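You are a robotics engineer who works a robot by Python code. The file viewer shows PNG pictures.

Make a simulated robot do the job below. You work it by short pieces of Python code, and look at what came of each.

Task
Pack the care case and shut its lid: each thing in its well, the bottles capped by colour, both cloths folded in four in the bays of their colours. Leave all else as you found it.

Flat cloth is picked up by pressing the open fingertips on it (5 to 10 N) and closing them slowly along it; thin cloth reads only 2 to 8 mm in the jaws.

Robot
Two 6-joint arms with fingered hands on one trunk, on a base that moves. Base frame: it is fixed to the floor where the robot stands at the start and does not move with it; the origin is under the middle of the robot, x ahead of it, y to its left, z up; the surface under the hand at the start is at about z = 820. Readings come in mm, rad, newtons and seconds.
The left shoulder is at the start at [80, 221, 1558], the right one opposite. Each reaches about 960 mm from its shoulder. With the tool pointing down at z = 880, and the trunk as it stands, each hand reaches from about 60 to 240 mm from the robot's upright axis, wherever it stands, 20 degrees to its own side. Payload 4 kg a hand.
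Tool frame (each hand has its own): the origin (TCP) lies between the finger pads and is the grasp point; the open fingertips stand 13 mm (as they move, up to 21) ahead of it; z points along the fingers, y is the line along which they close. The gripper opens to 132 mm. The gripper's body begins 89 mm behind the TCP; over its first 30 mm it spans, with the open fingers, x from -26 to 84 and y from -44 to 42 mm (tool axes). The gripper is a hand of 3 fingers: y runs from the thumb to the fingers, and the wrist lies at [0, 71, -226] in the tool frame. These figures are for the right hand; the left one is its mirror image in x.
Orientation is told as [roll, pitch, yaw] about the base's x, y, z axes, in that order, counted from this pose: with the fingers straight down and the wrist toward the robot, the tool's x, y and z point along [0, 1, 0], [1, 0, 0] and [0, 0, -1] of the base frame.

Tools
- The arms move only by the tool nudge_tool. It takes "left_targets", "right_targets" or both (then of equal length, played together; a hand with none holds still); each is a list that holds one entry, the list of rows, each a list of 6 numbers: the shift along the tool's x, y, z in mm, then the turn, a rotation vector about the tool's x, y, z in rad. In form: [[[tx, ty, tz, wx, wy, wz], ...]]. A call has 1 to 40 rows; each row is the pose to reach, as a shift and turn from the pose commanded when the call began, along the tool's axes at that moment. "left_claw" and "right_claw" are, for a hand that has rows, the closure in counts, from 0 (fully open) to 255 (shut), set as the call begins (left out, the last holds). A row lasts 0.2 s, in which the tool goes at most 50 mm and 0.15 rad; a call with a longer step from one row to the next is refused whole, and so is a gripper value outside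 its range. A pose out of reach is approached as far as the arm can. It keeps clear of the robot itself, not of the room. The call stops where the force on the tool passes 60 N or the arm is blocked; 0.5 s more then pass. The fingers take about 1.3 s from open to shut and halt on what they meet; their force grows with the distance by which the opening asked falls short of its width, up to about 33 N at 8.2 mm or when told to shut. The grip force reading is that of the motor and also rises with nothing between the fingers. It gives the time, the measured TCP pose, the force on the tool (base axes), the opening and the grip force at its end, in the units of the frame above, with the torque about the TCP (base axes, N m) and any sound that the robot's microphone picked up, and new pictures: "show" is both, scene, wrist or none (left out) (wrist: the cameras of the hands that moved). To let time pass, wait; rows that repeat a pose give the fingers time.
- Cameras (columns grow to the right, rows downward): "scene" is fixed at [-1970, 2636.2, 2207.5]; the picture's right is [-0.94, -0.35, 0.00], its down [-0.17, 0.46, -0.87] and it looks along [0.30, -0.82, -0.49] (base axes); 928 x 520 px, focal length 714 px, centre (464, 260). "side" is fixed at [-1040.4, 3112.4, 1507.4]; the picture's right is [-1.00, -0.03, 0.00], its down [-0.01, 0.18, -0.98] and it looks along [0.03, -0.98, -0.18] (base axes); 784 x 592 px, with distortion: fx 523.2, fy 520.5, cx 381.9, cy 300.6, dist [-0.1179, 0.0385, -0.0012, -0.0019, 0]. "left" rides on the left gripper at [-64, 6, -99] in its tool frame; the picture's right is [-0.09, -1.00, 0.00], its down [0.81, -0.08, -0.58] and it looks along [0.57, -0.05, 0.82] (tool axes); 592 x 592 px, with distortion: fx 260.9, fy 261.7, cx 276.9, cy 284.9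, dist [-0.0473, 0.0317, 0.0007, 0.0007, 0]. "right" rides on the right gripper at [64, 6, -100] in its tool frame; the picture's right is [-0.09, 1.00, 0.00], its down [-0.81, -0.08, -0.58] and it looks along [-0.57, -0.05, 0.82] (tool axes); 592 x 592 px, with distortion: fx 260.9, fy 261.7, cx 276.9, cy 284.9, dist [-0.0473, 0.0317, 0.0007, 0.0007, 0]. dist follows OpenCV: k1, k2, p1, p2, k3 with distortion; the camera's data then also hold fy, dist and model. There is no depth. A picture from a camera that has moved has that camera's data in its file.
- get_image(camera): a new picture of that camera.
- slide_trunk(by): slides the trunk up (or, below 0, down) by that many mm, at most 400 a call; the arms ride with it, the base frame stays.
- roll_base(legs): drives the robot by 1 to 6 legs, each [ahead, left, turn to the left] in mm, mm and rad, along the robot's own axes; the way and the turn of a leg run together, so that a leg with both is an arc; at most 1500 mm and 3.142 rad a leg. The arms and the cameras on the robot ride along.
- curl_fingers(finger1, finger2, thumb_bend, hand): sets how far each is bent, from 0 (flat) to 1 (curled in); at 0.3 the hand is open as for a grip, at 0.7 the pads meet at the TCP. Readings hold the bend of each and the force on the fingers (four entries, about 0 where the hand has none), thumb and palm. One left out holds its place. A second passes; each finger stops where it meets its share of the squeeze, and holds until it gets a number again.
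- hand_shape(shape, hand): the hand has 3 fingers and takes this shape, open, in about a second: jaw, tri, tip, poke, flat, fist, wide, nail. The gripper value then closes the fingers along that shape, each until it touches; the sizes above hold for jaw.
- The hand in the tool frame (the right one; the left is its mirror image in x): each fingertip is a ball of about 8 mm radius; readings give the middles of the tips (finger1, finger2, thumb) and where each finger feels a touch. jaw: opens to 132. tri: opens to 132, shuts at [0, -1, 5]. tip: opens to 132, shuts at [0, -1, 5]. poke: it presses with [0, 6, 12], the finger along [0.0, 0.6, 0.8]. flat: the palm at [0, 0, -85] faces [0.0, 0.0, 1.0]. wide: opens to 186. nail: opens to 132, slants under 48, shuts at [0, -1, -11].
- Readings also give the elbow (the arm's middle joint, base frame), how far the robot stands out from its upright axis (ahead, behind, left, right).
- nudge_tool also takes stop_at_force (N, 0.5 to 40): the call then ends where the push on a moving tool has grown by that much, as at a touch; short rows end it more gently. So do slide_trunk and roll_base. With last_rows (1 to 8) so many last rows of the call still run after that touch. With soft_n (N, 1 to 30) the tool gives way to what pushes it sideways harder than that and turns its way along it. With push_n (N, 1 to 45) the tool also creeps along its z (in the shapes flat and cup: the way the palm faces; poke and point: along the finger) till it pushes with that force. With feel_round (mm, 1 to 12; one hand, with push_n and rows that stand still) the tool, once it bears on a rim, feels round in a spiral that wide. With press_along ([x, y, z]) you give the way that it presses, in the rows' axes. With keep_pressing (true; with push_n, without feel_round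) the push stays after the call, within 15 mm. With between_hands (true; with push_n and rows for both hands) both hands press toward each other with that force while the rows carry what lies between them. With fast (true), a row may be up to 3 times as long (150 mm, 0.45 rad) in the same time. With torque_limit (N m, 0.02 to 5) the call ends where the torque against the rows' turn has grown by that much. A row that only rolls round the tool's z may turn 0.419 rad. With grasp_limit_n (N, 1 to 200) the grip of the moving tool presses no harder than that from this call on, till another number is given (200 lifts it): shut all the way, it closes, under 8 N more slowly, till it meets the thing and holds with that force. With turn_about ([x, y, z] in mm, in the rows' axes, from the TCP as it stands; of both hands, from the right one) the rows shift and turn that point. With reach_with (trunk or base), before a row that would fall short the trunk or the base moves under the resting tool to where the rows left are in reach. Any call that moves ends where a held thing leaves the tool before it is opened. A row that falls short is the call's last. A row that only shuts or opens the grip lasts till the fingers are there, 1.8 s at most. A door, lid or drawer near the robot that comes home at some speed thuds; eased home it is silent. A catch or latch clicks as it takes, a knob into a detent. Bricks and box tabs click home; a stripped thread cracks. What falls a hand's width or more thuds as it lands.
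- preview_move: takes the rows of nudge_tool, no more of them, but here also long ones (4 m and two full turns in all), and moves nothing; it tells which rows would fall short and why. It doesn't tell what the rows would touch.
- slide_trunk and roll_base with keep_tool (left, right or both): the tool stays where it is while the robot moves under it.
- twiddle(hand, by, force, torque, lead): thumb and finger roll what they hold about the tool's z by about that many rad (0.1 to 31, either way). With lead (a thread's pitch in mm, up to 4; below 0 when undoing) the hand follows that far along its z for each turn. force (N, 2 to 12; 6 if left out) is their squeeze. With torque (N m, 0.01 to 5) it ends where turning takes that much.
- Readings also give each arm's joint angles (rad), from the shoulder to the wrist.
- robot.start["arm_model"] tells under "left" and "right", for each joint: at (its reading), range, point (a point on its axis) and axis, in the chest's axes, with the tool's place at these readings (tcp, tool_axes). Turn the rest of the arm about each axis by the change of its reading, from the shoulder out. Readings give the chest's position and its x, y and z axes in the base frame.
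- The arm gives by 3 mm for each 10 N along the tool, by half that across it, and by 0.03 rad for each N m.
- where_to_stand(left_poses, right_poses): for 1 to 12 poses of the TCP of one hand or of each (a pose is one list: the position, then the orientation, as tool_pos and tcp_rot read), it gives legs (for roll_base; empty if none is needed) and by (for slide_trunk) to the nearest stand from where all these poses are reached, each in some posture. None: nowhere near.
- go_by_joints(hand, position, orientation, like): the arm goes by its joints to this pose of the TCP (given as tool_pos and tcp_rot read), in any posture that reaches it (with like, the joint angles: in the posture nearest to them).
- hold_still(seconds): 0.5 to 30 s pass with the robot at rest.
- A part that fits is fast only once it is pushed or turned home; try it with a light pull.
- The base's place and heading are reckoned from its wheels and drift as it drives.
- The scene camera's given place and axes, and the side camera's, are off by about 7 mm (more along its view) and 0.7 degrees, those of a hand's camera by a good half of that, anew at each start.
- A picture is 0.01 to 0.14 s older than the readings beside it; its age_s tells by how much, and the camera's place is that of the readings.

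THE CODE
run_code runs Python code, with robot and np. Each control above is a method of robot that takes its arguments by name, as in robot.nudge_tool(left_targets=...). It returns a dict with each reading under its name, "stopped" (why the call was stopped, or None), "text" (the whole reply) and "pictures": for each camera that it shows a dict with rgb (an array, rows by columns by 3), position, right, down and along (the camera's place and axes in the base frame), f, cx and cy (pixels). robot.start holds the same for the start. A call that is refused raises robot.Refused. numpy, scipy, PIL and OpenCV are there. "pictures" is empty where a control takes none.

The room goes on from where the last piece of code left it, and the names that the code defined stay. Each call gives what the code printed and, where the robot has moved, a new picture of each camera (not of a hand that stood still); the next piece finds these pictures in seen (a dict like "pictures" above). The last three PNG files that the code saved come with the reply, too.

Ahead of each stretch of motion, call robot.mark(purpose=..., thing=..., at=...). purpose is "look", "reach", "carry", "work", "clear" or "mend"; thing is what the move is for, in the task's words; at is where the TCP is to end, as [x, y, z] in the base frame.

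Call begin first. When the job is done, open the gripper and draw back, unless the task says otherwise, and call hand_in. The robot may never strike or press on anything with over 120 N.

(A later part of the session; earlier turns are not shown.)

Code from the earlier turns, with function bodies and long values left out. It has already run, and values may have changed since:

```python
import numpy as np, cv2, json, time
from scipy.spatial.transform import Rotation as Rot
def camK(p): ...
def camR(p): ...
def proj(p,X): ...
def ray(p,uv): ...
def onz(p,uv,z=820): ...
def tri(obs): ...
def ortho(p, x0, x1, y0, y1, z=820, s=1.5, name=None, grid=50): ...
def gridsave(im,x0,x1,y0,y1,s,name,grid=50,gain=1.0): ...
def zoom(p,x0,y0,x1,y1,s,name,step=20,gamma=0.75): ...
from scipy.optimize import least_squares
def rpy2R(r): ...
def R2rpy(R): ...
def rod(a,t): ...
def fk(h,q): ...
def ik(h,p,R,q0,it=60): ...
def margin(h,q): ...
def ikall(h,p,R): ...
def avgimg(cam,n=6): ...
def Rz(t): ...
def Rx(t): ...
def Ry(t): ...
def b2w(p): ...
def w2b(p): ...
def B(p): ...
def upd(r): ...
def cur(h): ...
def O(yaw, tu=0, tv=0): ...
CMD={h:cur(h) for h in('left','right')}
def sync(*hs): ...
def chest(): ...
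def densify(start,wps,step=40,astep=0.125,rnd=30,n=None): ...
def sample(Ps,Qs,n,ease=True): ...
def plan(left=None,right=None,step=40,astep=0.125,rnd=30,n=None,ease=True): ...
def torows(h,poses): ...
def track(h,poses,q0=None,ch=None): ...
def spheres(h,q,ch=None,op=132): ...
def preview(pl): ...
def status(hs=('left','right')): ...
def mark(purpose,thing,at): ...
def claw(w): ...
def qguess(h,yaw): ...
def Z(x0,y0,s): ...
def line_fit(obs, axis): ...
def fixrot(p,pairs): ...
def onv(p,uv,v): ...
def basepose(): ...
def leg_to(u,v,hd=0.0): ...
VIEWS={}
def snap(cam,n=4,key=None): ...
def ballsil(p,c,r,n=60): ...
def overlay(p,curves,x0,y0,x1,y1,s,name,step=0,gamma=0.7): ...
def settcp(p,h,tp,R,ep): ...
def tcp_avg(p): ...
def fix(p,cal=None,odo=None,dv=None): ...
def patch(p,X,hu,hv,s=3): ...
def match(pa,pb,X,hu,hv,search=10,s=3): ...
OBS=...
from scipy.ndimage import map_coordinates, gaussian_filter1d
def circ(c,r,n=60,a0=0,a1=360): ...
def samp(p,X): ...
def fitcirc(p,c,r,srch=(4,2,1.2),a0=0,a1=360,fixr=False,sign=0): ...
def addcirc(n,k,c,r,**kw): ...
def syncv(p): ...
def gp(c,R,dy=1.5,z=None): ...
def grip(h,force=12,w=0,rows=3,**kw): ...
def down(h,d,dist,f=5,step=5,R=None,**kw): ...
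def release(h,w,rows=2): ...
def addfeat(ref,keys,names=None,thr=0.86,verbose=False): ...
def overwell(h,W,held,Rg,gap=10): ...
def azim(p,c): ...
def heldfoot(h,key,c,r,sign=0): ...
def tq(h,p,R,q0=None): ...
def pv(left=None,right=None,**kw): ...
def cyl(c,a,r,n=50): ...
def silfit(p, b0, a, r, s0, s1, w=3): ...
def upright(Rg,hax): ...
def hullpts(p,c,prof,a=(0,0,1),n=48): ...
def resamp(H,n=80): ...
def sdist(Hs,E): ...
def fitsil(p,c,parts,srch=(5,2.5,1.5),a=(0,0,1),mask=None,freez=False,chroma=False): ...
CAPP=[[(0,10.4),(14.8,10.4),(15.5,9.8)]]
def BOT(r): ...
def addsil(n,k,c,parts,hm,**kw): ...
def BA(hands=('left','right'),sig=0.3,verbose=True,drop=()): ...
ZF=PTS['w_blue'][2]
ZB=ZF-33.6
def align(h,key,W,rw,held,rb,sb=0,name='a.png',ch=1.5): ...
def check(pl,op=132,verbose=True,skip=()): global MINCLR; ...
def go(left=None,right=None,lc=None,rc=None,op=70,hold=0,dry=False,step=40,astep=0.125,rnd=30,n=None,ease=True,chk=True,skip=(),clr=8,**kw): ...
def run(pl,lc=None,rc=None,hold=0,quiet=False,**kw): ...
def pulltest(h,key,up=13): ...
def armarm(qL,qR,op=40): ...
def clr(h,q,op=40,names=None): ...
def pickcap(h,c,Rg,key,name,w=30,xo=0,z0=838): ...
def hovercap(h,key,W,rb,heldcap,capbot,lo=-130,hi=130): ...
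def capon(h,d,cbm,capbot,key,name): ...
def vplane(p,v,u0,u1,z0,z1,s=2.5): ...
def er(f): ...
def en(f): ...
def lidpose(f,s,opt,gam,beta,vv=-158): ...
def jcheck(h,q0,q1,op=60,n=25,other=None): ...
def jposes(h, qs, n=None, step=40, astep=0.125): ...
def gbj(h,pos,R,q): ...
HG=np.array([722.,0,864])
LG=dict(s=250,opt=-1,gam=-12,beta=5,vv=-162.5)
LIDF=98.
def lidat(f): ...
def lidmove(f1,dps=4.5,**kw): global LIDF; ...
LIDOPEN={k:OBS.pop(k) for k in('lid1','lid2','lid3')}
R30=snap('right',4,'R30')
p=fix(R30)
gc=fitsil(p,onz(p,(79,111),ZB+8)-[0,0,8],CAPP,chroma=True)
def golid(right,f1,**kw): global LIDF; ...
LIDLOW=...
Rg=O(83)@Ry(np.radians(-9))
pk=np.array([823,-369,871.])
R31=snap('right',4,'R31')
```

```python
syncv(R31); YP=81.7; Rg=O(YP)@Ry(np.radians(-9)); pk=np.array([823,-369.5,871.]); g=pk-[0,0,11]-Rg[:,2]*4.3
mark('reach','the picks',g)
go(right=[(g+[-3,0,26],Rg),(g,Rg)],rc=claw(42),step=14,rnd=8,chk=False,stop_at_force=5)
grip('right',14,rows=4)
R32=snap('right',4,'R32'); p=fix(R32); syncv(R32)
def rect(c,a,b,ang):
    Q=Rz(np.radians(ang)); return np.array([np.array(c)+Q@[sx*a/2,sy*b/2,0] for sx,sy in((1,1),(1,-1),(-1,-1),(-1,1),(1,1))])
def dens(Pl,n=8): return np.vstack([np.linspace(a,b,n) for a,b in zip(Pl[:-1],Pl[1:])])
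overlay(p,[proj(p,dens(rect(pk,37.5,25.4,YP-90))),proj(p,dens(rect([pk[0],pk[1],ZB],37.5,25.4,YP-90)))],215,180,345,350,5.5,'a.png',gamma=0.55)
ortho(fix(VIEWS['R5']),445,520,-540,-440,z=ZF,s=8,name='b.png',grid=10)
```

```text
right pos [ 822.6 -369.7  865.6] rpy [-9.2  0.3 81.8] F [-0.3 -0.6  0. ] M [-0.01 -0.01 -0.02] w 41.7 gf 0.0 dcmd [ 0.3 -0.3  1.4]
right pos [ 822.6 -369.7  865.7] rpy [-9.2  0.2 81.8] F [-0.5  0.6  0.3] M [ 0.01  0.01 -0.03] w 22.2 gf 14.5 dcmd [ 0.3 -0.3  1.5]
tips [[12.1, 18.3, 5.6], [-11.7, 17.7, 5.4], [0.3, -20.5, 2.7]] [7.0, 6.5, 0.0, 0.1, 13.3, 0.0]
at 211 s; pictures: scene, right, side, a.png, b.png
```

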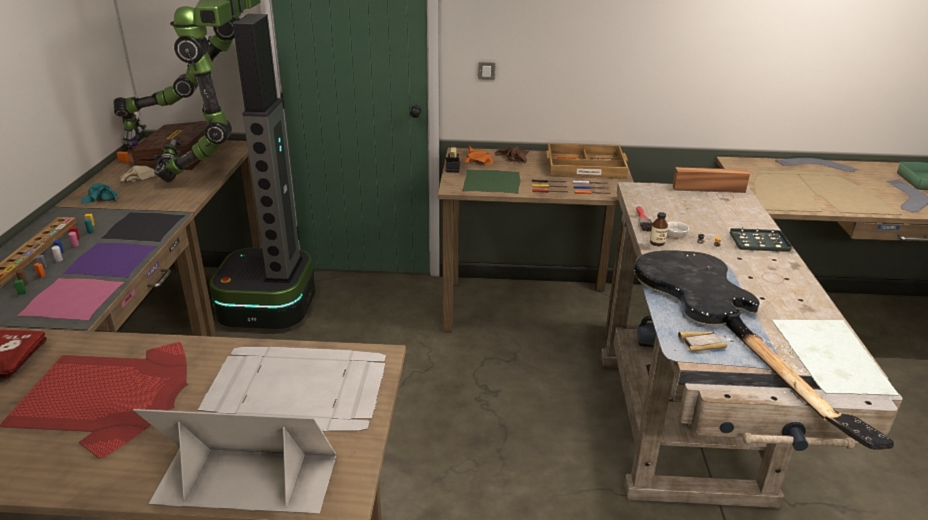

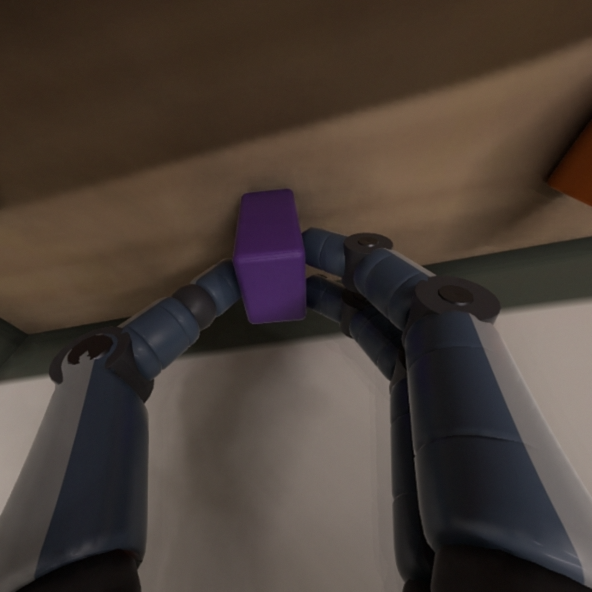

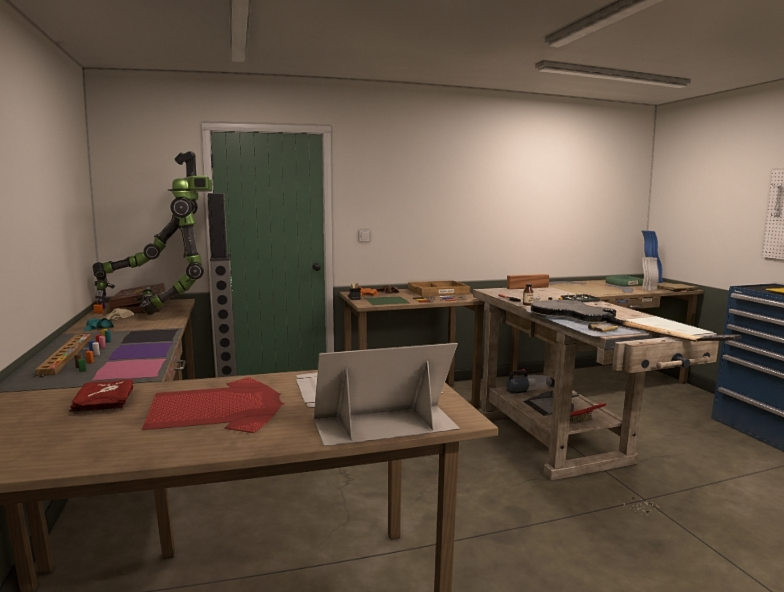

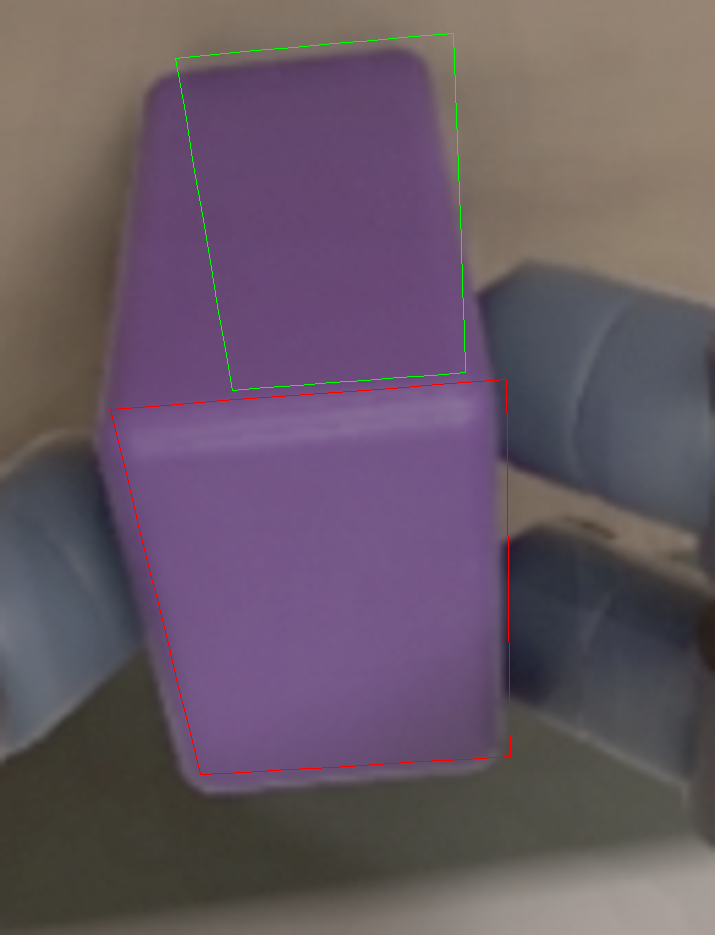

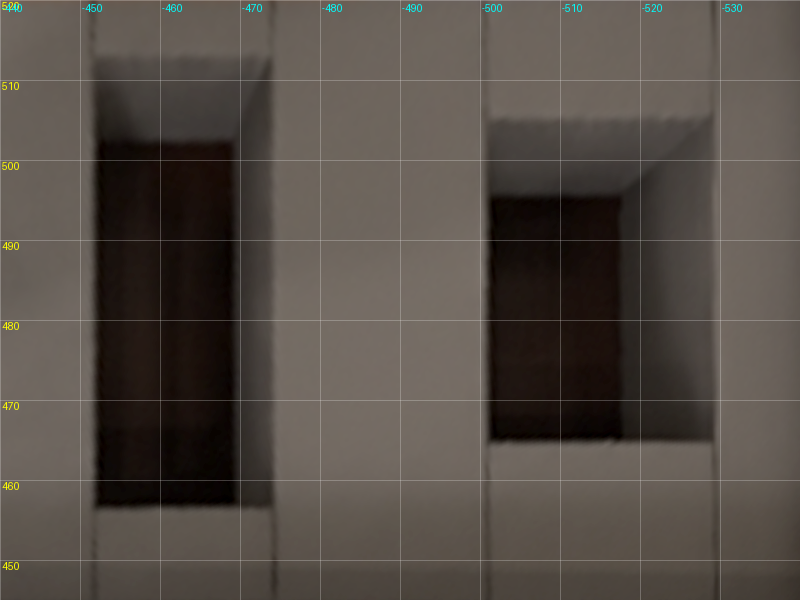

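```python
def boxpts(a,b,h,r=2.0):
    th=np.linspace(0,np.pi/2,4); sph=np.array([[np.cos(t)*np.cos(f),np.sin(t)*np.cos(f),np.sin(f)] for t in th for f in th]); out=[]
    for sx in(1,-1):
        for sy in(1,-1):
            for sz in(1,-1): out.append((np.array([a/2-r,b/2-r,h/2-r])+r*sph)*[sx,sy,sz])
    return np.vstack(out)
def fitbox(p,c,Rb,dims,srch=(6,3,1.5),sp=(3,3,0.7),sr=(0.05,0.02,0.04),name=None):
    BP=boxpts(*dims); im=p['rgb'].astype(float); ch=255*im/(im.sum(2,keepdims=True)+20); F=np.concatenate([ch*1.0,im.mean(2,keepdims=True)*0.6],2)
    x=np.zeros(6); sc=np.r_[sp,sr]
    def H(x): return cv2.convexHull(proj(p,c+x[:3]+BP@(Rot.from_rotvec(x[3:]).as_matrix()@Rb).T).astype(np.float32)).reshape(-1,2)
    for w in srch:
        Pp,N=resamp(H(x),120); rr=np.arange(-w-2,w+2.01,0.2); Q=Pp[:,None]+N[:,None]*rr[None,:,None]
        V=np.stack([map_coordinates(F[...,k],[Q[...,1],Q[...,0]],order=1,mode='nearest') for k in range(4)],-1)
        g=np.linalg.norm(gaussian_filter1d(V,4,axis=1,order=1),axis=2)[:,10:-10]; E=Pp+N*rr[10:-10][g.argmax(1)][:,None]
        def f(y):
            xx=(y-10)*sc; d=sdist([H(xx)],E)/0.6; return np.r_[np.sign(d)*np.sqrt(2*np.log1p(d*d/2))*0.5,y-10]
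        s=least_squares(f,10+x/sc,diff_step=5e-3,max_nfev=15); x=(s.x-10)*sc
    Hh=H(x); c2=c+x[:3]; R2=Rot.from_rotvec(x[3:]).as_matrix()@Rb
    print('box',c2,'rot(deg)',np.degrees(Rot.from_matrix(R2).as_rotvec()),'res',np.median(np.abs(sdist([Hh],E))).round(2))
    if name: overlay(p,[np.vstack([Hh,Hh[:1]])],int(Hh[:,0].min())-25,int(Hh[:,1].min())-25,int(Hh[:,0].max())+25,int(Hh[:,1].max())+15,4,name,gamma=0.55)
    return c2,R2
PD=(38,26,53.5)
cB,RBx=fitbox(p,np.array([823.5,-370.5,ZB+PD[2]/2+0.5]),Rz(np.radians(YP-90)),PD,name='a.png')
t,R=p['tcpc']; hb=(R.T@(cB-t),R.T@RBx); t,R=CMD['right']
WAIT=(np.array([398,-462,962.]),O(108,7))
mark('carry','the picks',WAIT[0])
r=go(right=[(t+[-8,0,110],R),([620,-420,1008],O(112,7)),([440,-455,1010],O(120,5)),([402,-460,1000],O(116,5)),WAIT],op=30,rnd=20,clr=2)
if r and not r['stopped']:
    mark('work','the lid',lidat(65)[0]); lidmove(65,dps=6)
    R33=snap('right',4,'R33')
```

```text
box [ 822.93 -371.3   846.65] rot(deg) [-2.03  0.63 -8.17] res 0.3
right 17 rows; ikerr 0.000 margin 0.04 dq 0.20 qend [ 0.05 -0.73  2.43 -0.66 -1.35 -1.86] {'backwall': (19, 'wrist', 0), 'lidA': (7, 'fing', 16), 'lidC': (40, 'cam', 0)}
right pos [ 398.2 -461.   960.8] rpy [ -6.6   2.1 107.8] F [ 0.4  0.6 -0.4] M [-0.03 -0.02 -0.01] w 22.3 gf 13.9 dcmd [ 0.2  1.  -1.2]
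left pos [ 638.1 -164.2 1102.3] rpy [ 79.9  23.2 167.7] F [-2.  -2.2 -1.1] M [-0.09 -0.01  0.17] w 47.0 gf 10.0 dcmd [-0.7 -1.7  1.3]
radial -0.1 normal -2.3 v -2.2 [5.8, 5.9, 0.0, 0.0, 10.3, 0.0]
at 219 s; pictures: scene, right, left, side, a.png
```

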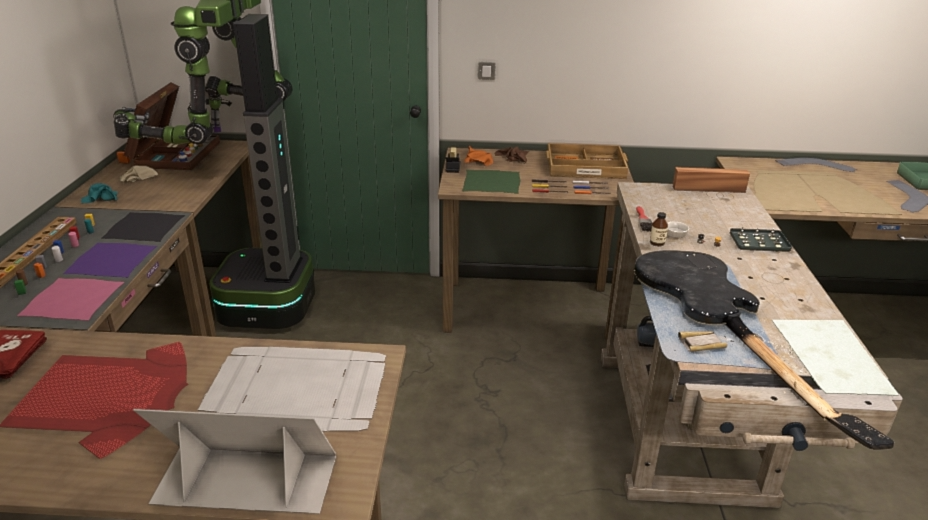

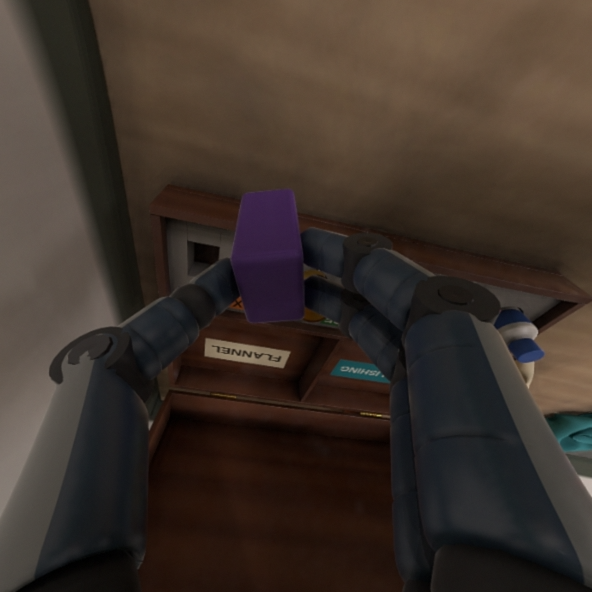

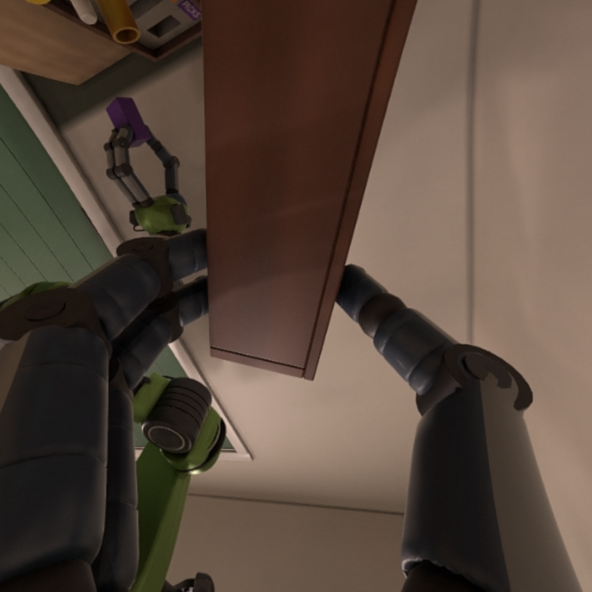

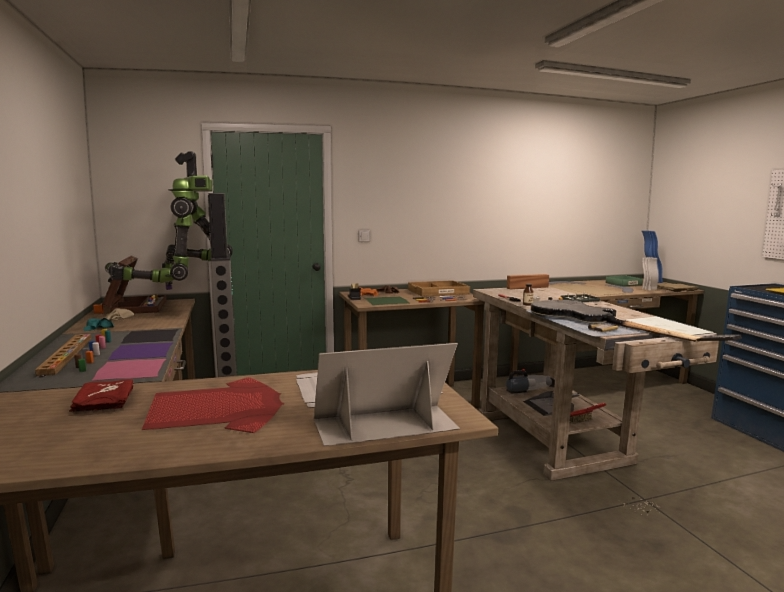

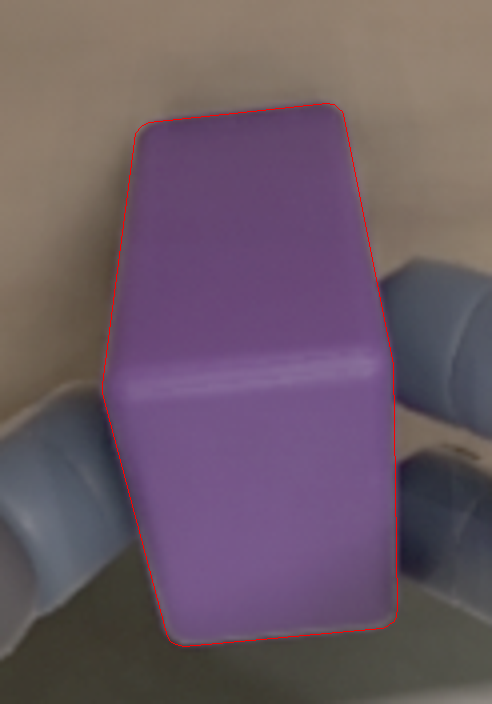

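```python
p=fix(R32); t,R=p['tcpc']
for PD in((38,26,53.5),(38,26,55),(38,26,56)):
    cB,RBx=fitbox(p,np.array([823.5,-370.5,ZB+PD[2]/2+0.4]),Rz(np.radians(YP-90)),PD,sp=(3,3,3)); print(PD,'bottom',cB[2]-PD[2]/2-ZB,'foot',(cB-RBx[:,2]*PD[2]/2))
print(fitbox(fix(R31),np.array([823,-369.5,ZB+27.5]),Rz(np.radians(YP-90)),(38,26,55),sp=(3,3,3),sr=(0.003,0.003,0.04))[0])
addfeat('R1',['R33'],['flanL','flanR','polR'],verbose=True)
```

```text
box [ 822.86 -371.23  846.74] rot(deg) [-1.91  0.49 -8.12] res 0.3
(38, 26, 53.5) bottom 1.8460692390053737 foot [ 822.56 -372.1   820.01]
box [ 823.09 -371.29  845.96] rot(deg) [-2.   -0.64 -8.11] res 0.3
(38, 26, 55) bottom 0.32125443264158093 foot [ 823.33 -372.27  818.48]
box [ 823.32 -371.34  845.36] rot(deg) [-2.03 -1.2  -8.01] res 0.3
(38, 26, 56) bottom -0.7836824234130972 foot [ 823.84 -372.37  817.38]
box [ 823.53 -369.54  843.54] rot(deg) [ 0.03 -0.04 -8.55] res 0.13
[ 823.53 -369.54  843.54]
flanL R33 0.99 [ 1.12 -0.31] | flanR R33 0.99 [ 1.12 -0.15] | polR R33 0.98 [ 1.38 -0.21] |
at 219 s; pictures: none, as the robot has not moved
```

```python
def fitrect(p,c,a,b,sides=(0,1,2,3),w=3,rng=(-0.4,0.4)):
    # edge offsets of an axis-aligned well: 0 near(-u) 1 far(+u) 2 left(+v) 3 right(-v)
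    out={}
    for s_ in sides:
        n=[[-1,0,0],[1,0,0],[0,1,0],[0,-1,0]][s_]; n=np.array(n,float); tn=np.array([0,1,0.]) if s_<2 else np.array([1.,0,0]); hl,L=(a/2,b) if s_<2 else (b/2,a)
        ts=np.linspace(*((-0.35,0.35) if s_<2 else rng),7)*L; rr=np.arange(-w-1,w+1,0.1)
        X=np.array(c)+n*hl+ts[:,None,None]*tn+rr[None,:,None]*n
        g=gaussian_filter1d(samp(p,X).sum(2),3,axis=1,order=1).mean(0)[10:-10]; out[s_]=(round(float(rr[10:-10][g.argmax()]),2),round(float(g.max()),1))
    return out
def boxhover(key,W,wd,dims,hb):
    q=snap('right',4,key); p=fix(q); t,R=p['tcpc']; syncv(q)
    cB,RBx=fitbox(p,t+R@hb[0],R@hb[1],dims,srch=(3,1.5),sp=(1,1,0.3),sr=(0.03,0.006,0.03)); foot=cB-RBx[:,2]*dims[2]/2
    print('foot - well',foot-W,'well edges',fitrect(p,W,*wd,sides=(0,2,3),rng=(-0.48,-0.38)))
    overlay(p,[proj(p,dens(rect(W,*wd,0))),proj(p,dens(rect(foot,*dims[:2],np.degrees(Rot.from_matrix(RBx).as_rotvec()[2]))))],215,150,345,280,6,'a.png',gamma=0.5)
    return foot,RBx
PD=(38,26,55); cB,RBx=fitbox(p,np.array([823.5,-370.5,ZB+27.9]),Rz(np.radians(YP-90)),PD,sp=(3,3,0.3)); hb=(R.T@(cB-t),R.T@RBx)
for k in LIDLOW: OBS.pop(k,None)
LID65={'lidM1':([655,-560,860],[770,-154,1000]),'lidM2':([590,-560,1000],[715,-154,1165])}; OBS.update(LID65)
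WP=np.array([484.3,-515.2,ZF]); Rg=hb[1].T; tgt=WP+[0,0,13+PD[2]/2]-Rg@hb[0]; syncv(R33)
mark('carry','the picks',tgt)
r=go(right=[(tgt+[-12,6,32],Rg),(tgt,Rg)],op=26,step=30,rnd=15,clr=2)
if r and not r['stopped']: foot,RBx=boxhover('R34',WP,(40,28),PD,hb)
```

```text
box [ 823.08 -371.29  845.97] rot(deg) [-1.99 -0.63 -8.1 ] res 0.3
right 7 rows; ikerr 0.000 margin 0.16 dq 0.07 qend [ 0.27 -0.39  2.13 -0.61 -1.44 -1.79] {'rightwall': (33, 'fing', 6), 'case': (35, 'fing', 6)}
right pos [ 482.6 -514.9  911.9] rpy [-8.4 -1.9 89.8] F [ 0.3 -0.3 -0.3] M [ 0.01 -0.01 -0.01] w 22.4 gf 13.8 dcmd [-1.7 -0.2 -0. ]
box [ 482.65 -515.24  892.66] rot(deg) [ 1.77  0.25 -0.03] res 0.31
foot - well [-1.77  0.81 13.43] well edges {0: (1.5, 12.0), 2: (0.4, 9.1), 3: (-0.1, 8.2)}
at 221 s; pictures: scene, right, side, a.png
```

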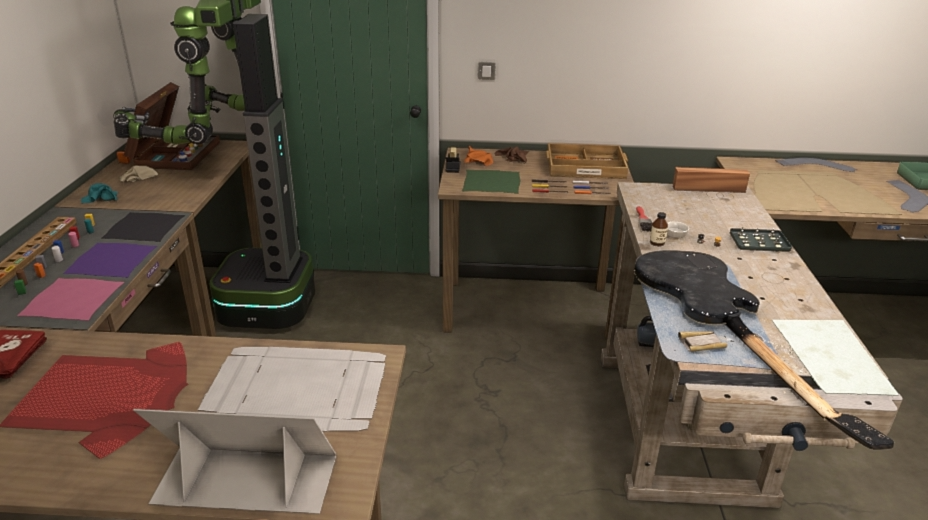

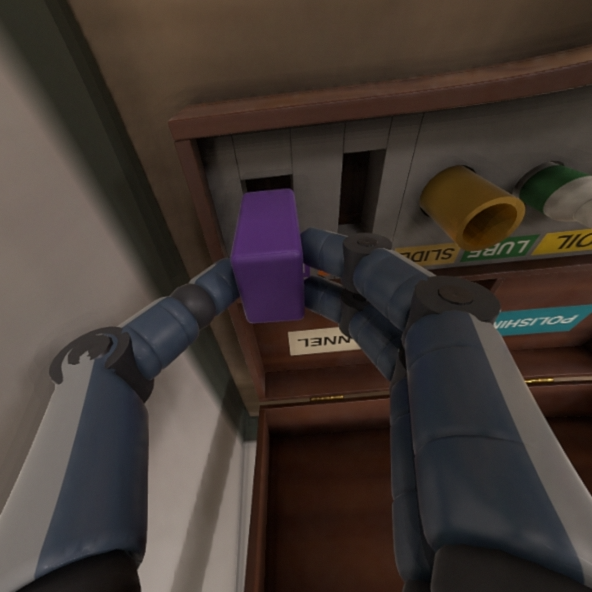

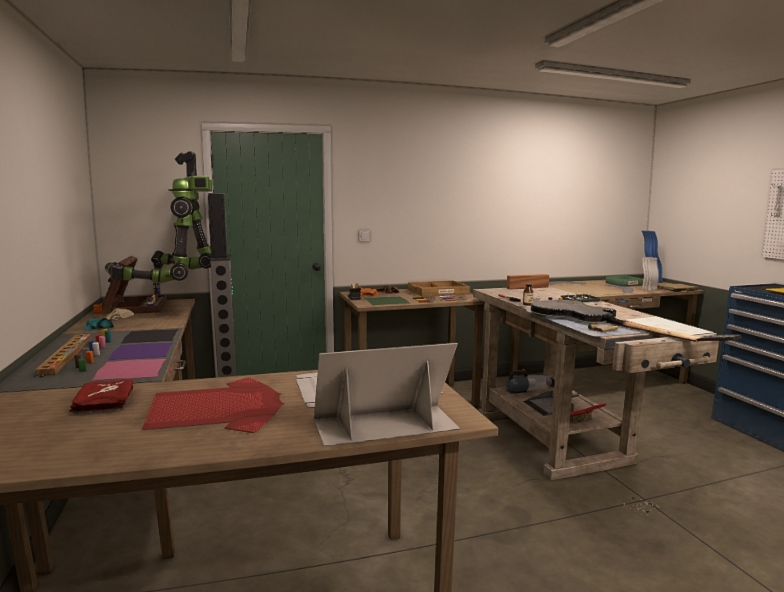

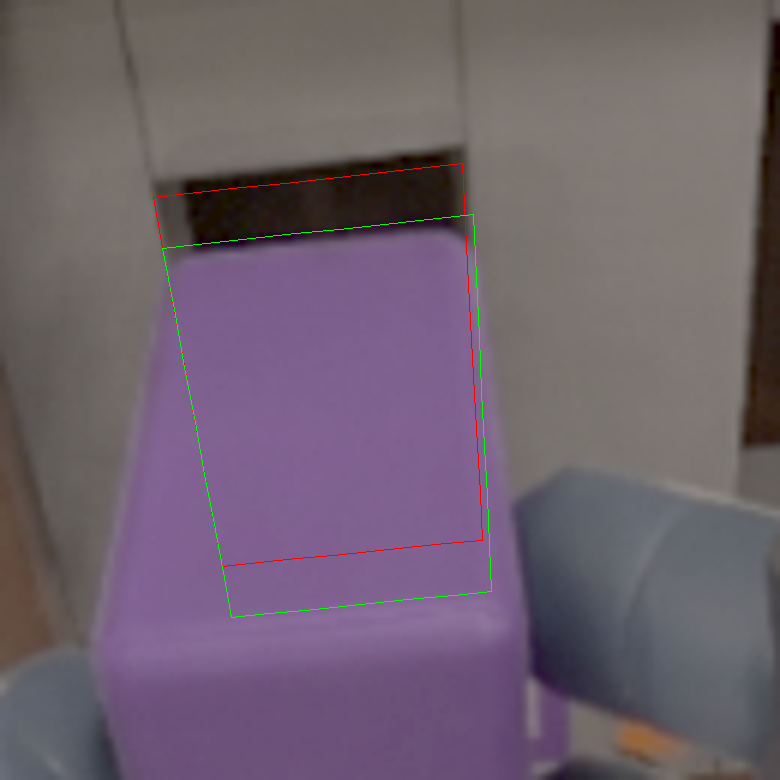

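```python
def boxin(foot,RBx,Wt,name,wopen):
    t,R=CMD['right']; Q=RBx.T; R2=Q@R; t2=np.r_[Wt[:2],foot[2]]+Q@(t-foot); d=t2-t; dist=foot[2]-(ZB+8)+3
    mark('carry',name,t2-[0,0,dist-3])
    r=down('right',d,dist,f=4,step=4,R=R2); z=foot[2]+(cur('right')[0][2]-t2[2])-ZB; print('foot z',z)
    if z<18:
        mark('clear',name,CMD['right'][0]+[0,0,55]); release('right',wopen); return True
ok=boxin(foot,RBx,WP+[-1.5,0.25,0],'the picks',33)
```

```text
STOPPED: stopped in row 11 (right hand): the force on the tool changed by as much as was asked
right pos [ 484.7 -513.8  873.1] rpy [-8.8  0.2 89.8] F [ 0.2 -0.5 -0.1] M [0.04 0.01 0.03] w 22.4 gf 14.0 dcmd [0. 0. 0.]
foot z 7.7909404531159225
at 225 s; pictures: scene, right, side
```

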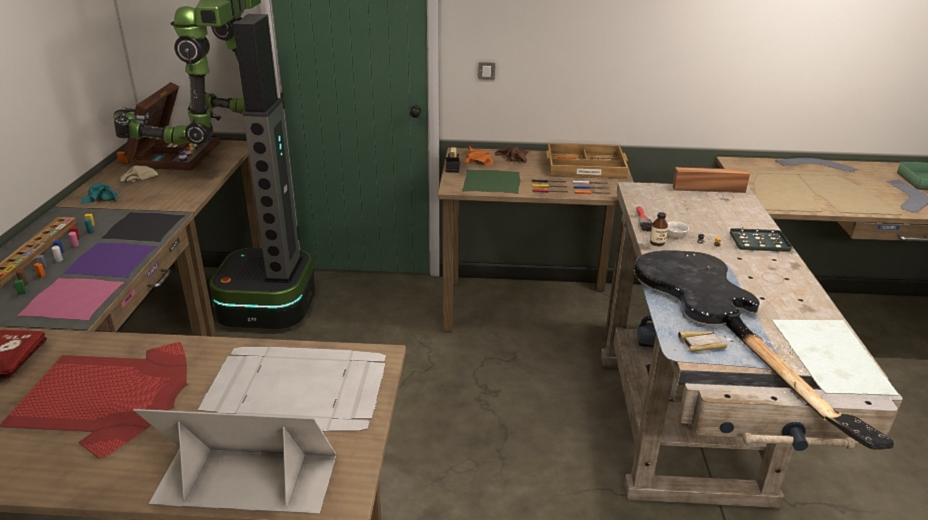

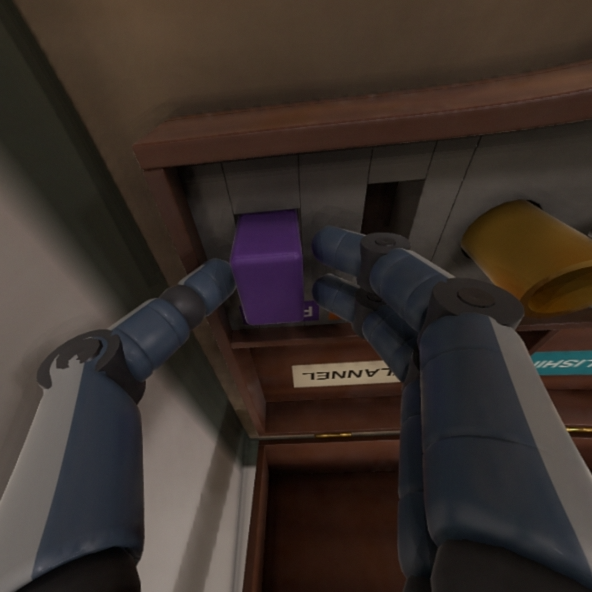

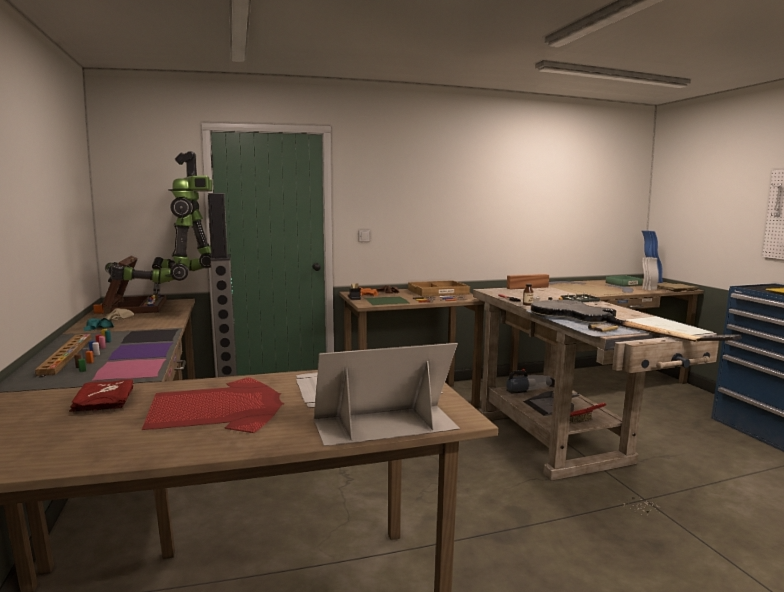

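```python
def lidobs(which):
    for D_ in(LIDLOW,LID65,LIDOPEN):
        for k in D_: OBS.pop(k,None)
    OBS.update(which)
t,R=CMD['right']
r=go(right=[(t+[-4,0,50],R),WAIT],op=34,clr=2)
if r and not r['stopped']:
    mark('work','the lid',lidat(7)[0]); lidmove(7,dps=5.5); lidobs(LIDLOW)
    wx=np.array([807,-225.5,873.]); Rg=O(81.3)@Ry(np.radians(-11))
    mark('reach','the wax',wx+[-2,0,40])
    r=go(right=[([412,-455,995],O(116,5)),([540,-400,1000],O(115,6)),(wx+[-28,-12,92],Rg),(wx+[-2,0,40],Rg)],rc=claw(38),op=40,clr=2,rnd=25)
    R35=snap('right',4,'R35'); WD=(54,20,55)
    cB,RBx=fitbox(fix(R35),np.array([807,-225.5,ZB+27.5]),Rz(np.radians(-8.7)),WD,sp=(4,4,0.3),sr=(0.003,0.003,0.06),name='a.png')
```

```text
right 6 rows; ikerr 0.000 margin 0.13 dq 0.10 qend [ 0.05 -0.73  2.44 -0.66 -1.36 -1.87] {'rightwall': (35, 'fing', 0), 'case': (15, 'fing', 0)}
right pos [ 396.4 -461.6  961.6] rpy [ -6.8   2.  107.9] F [ 0.4 -0.4 -0.4] M [-0.01 -0.01  0.01] w 32.4 gf 0.1 dcmd [-1.6  0.4 -0.4]
left pos [ 476.3 -165.4  919.3] rpy [ 30.7  76.  125.4] F [-3.5  2.1 -1.5] M [-0.25  0.06  0.06] w 47.0 gf 10.4 dcmd [-0.6 -2.9  0.3]
radial 3.3 normal -1.9 v 2.1 [6.4, 5.7, 0.1, 0.0, 10.6, 0.1]
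right 16 rows; ikerr 0.000 margin 0.08 dq 0.20 qend [-0.41  0.67  0.78 -0.68 -1.7  -0.95] {'backwall': (42, 'wrist', 15), 'lidA': (15, 'fing', 0), 'lidB': (29, 'fing', 9), 'lidC': (33, 'fing', 11)}
right pos [ 803.8 -225.4  913.2] rpy [-10.7  -0.3  81.6] F [ 0.3 -0.8  0.6] M [-0.03  0.01  0.  ] w 37.5 gf 0.1 dcmd [-1.2  0.1  0.2]
box [ 807.88 -224.54  845.51] rot(deg) [ 0.02  0.   -8.03] res 0.11
at 235 s; pictures: scene, right, left, side, a.png
```

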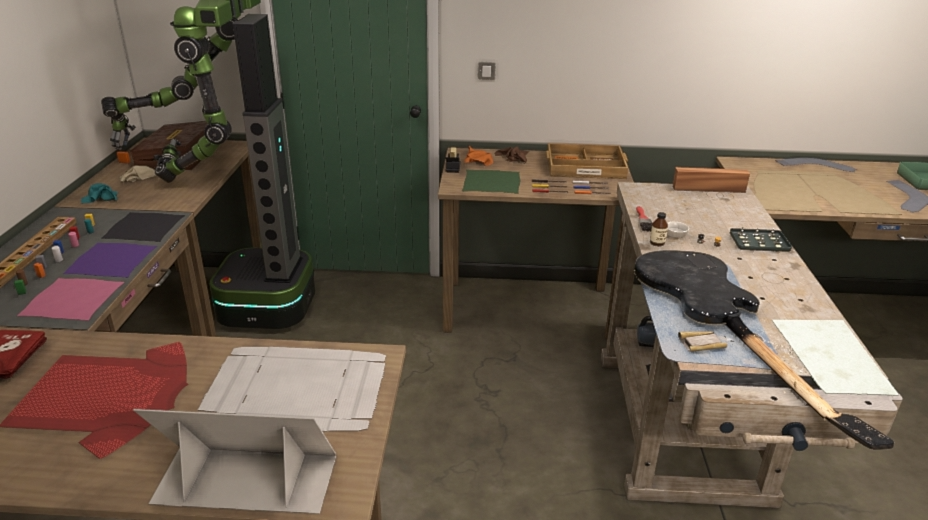

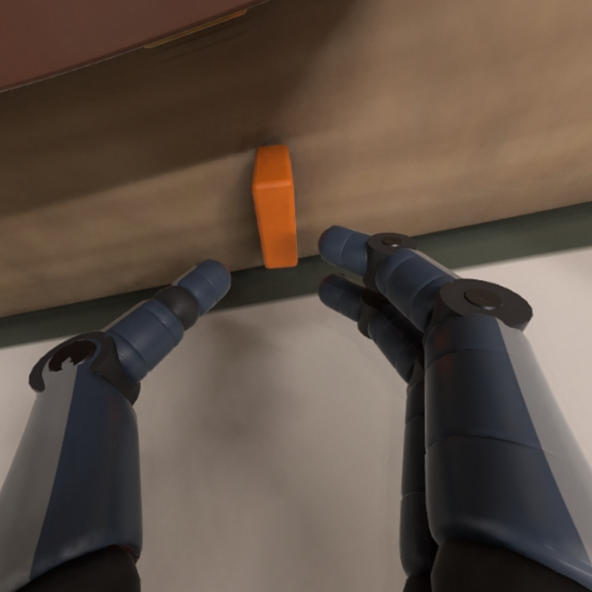

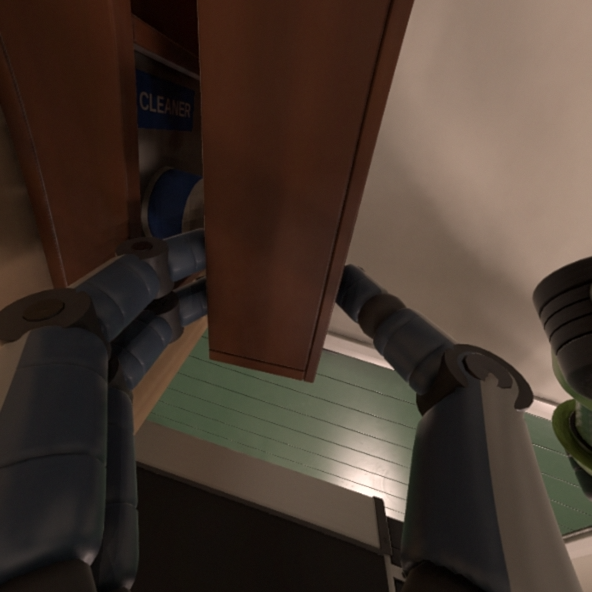

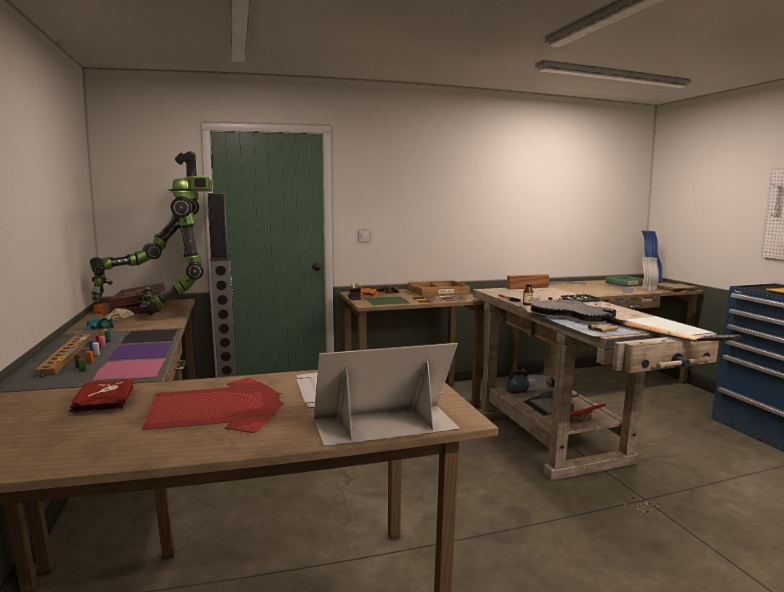

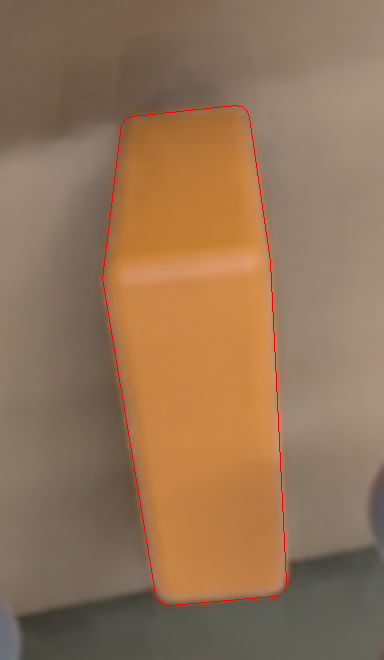

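```python
syncv(R35); Rg=O(82)@Ry(np.radians(-11)); g=np.array([806.5,-224.4,862.])-Rg[:,2]*4.3
mark('reach','the wax',g)
r=go(right=[(g+[-2,0,24],Rg),(g,Rg)],step=14,rnd=8,op=38,clr=0,stop_at_force=5)
if r and not r['stopped']:
    grip('right',14,rows=4)
    R36=snap('right',4,'R36'); p=fix(R36); syncv(R36); t,R=p['tcpc']
    cB,RBx=fitbox(p,np.array([808,-225,ZB+27.8]),Rz(np.radians(-8)),WD,sp=(3,3,0.3),sr=(0.05,0.004,0.04),name='a.png'); hb=(R.T@(cB-t),R.T@RBx)
```

```text
right 6 rows; ikerr 0.000 margin 0.30 dq 0.08 qend [-0.41  0.75  0.51 -0.67 -1.54 -0.83] {'bench': (32, 'fing', 5), 'backwall': (42, 'fing', 5), 'lidB': (42, 'cam', 5), 'lidC': (15, 'cam', 5)}
right pos [ 806.2 -224.8  865.6] rpy [-11.3   0.2  81.6] F [ 0.5 -0.4  0. ] M [ 0.02 -0.01  0.04] w 37.5 gf 0.0 dcmd [ 0.5 -0.5 -0.6]
right pos [ 806.3 -224.8  865.3] rpy [-11.3   0.2  81.6] F [ 0.7 -0.   0.4] M [ 0.   -0.03 -0.01] w 16.9 gf 14.3 dcmd [ 0.6 -0.5 -0.9]
tips [[11.7, 15.6, 5.4], [-12.1, 15.8, 6.1], [0.0, -16.6, 3.3]] [6.7, 6.6, 0.1, 0.1, 13.3, 0.0]
box [ 807.91 -225.75  845.7 ] rot(deg) [-2.57 -0.17 -8.76] res 0.5
at 240 s; pictures: scene, right, side, a.png
```

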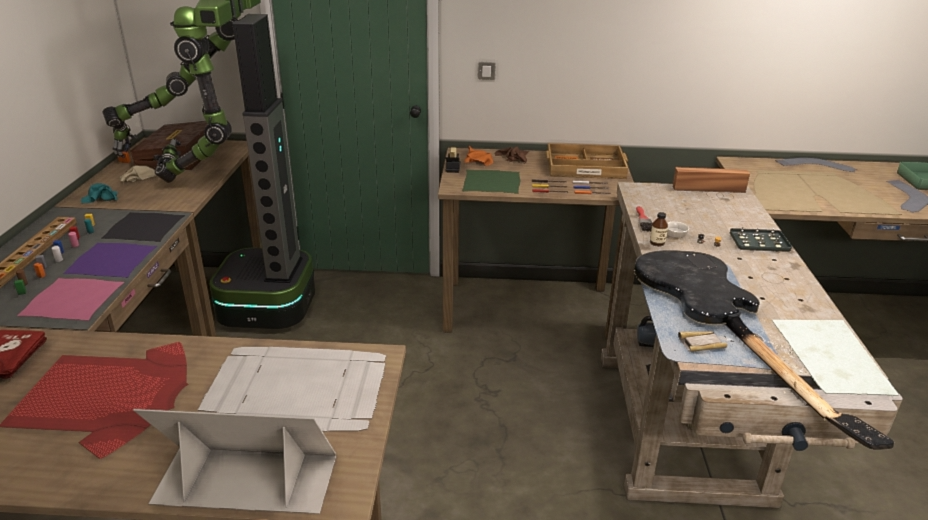

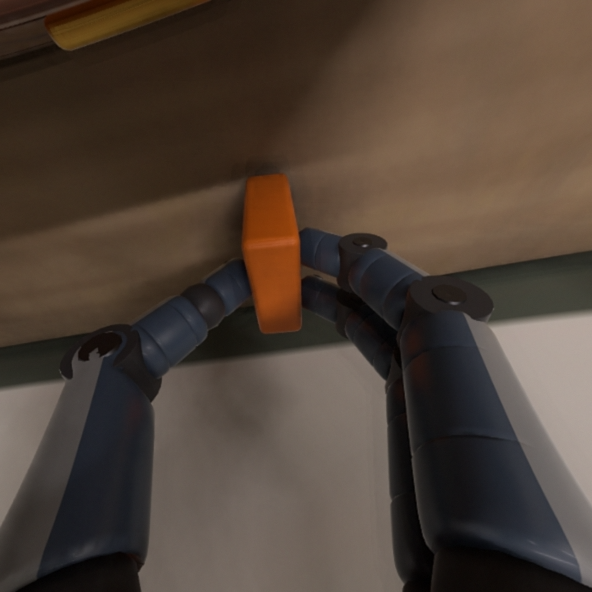

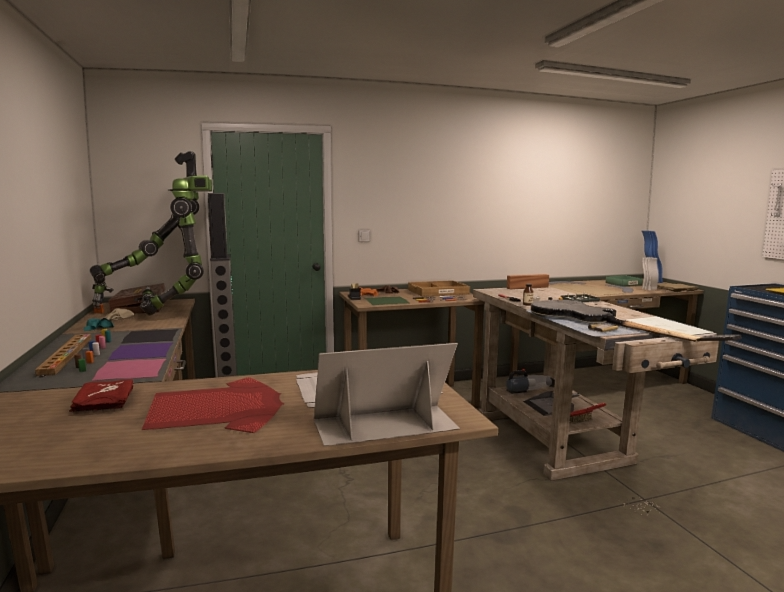

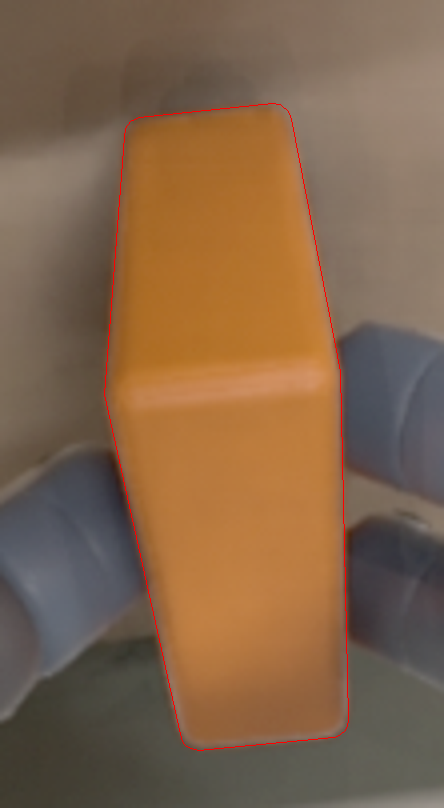

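```python
import inspect
status()
print(hb, WD, WAIT)
print(OBS)
print(LG)
```

```text
left pos [ 477.4 -164.5  918.7] rpy [ 30.6  76.  125.3] F [-3.   0.6 -1.4] M [-0.26 -0.02  0.03] w 47.0 gf 9.9 dcmd [ 0.5 -2.  -0.3]
right pos [ 806.3 -224.8  865.3] rpy [-11.3   0.2  81.6] F [ 0.7 -0.   0.4] M [ 0.   -0.03 -0.01] w 16.9 gf 14.3 dcmd [ 0.2  0.4 -0.5]
(array([ 2.13, -0.2 , 20.06]), array([[-0.98,  0.  , -0.19],
       [-0.01,  1.  ,  0.04],
       [ 0.19,  0.04, -0.98]])) (54, 20, 55) (array([ 398., -462.,  962.]), array([[-0.94, -0.31,  0.12],
       [-0.31,  0.95,  0.  ],
       [-0.12, -0.04, -0.99]]))
{'bench': ([230, -605, 700], [880, 2000, 818.5]), 'backwall': ([873, -2000, 0], [2000, 2000, 3000]), 'rightwall': ([-2000, -2000, 0], [2000, -598, 3000]), 'case': ([430, -560, 818], [720, -154, 862]), 'cloth1': ([560, -125, 818], [745, 30, 862]), 'lidA': ([420, -560, 860], [560, -154, 950]), 'lidB': ([560, -560, 860], [660, -154, 935]), 'lidC': ([660, -560, 860], [729, -154, 922])}
{'s': 250, 'opt': -1, 'gam': -12, 'beta': 5, 'vv': -162.5}
at 240 s; pictures: none, as the robot has not moved
```

```python
import itertools
def boxpts(hb,dims):
    g=np.array([[a,b,c] for a in(-.5,-.25,0,.25,.5) for b in(-.5,.5) for c in(-.5,0,.5)])*dims
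    return hb[0]+g@hb[1].T
def liddist(P,f):
    # distance of points to the lid slab at angle f
    d=P-HG; r=d@er(f); n=d@en(f); v=P[:,1]
    q=np.c_[np.maximum(np.maximum(-3-r,r-305),0),np.maximum(np.maximum(-n,n-50),0),np.maximum(np.maximum(-560-v,v+154),0)]
    return np.linalg.norm(q,axis=1).min()
t,R=CMD['right']
wp=[(t+[-8,0,112],R),([620,-420,1014],O(112,3)),([440,-455,1018],O(120,3)),([392,-460,1008],O(116,5)),([388,-462,970],O(108,7))]
pl=go(right=wp,op=30,rnd=20,clr=2,dry=True)
BP=boxpts(hb,np.array(WD))
print([round(liddist(p+BP@R_.T,7)) for p,R_ in pl['right']])
print(min(liddist(pl['right'][-1][0]+BP@pl['right'][-1][1].T,f) for f in range(7,66,2)))
print(HG,er(7),en(7))
```

```text
right 19 rows; ikerr 0.000 margin 0.01 dq 0.20 qend [ 0.07 -0.76  2.48 -0.65 -1.35 -1.88] {'backwall': (44, 'fing', 0), 'lidA': (20, 'fing', 18), 'lidC': (36, 'cam', 0)}
[49, 45, 42, 33, 25, 27, 30, 32, 35, 36, 36, 32, 28, 24, 21, 13, 5, 6, 6]
5.7909382574501365
[722.   0. 864.] [-0.99  0.    0.12] [0.12 0.   0.99]
at 240 s; pictures: scene, side
```

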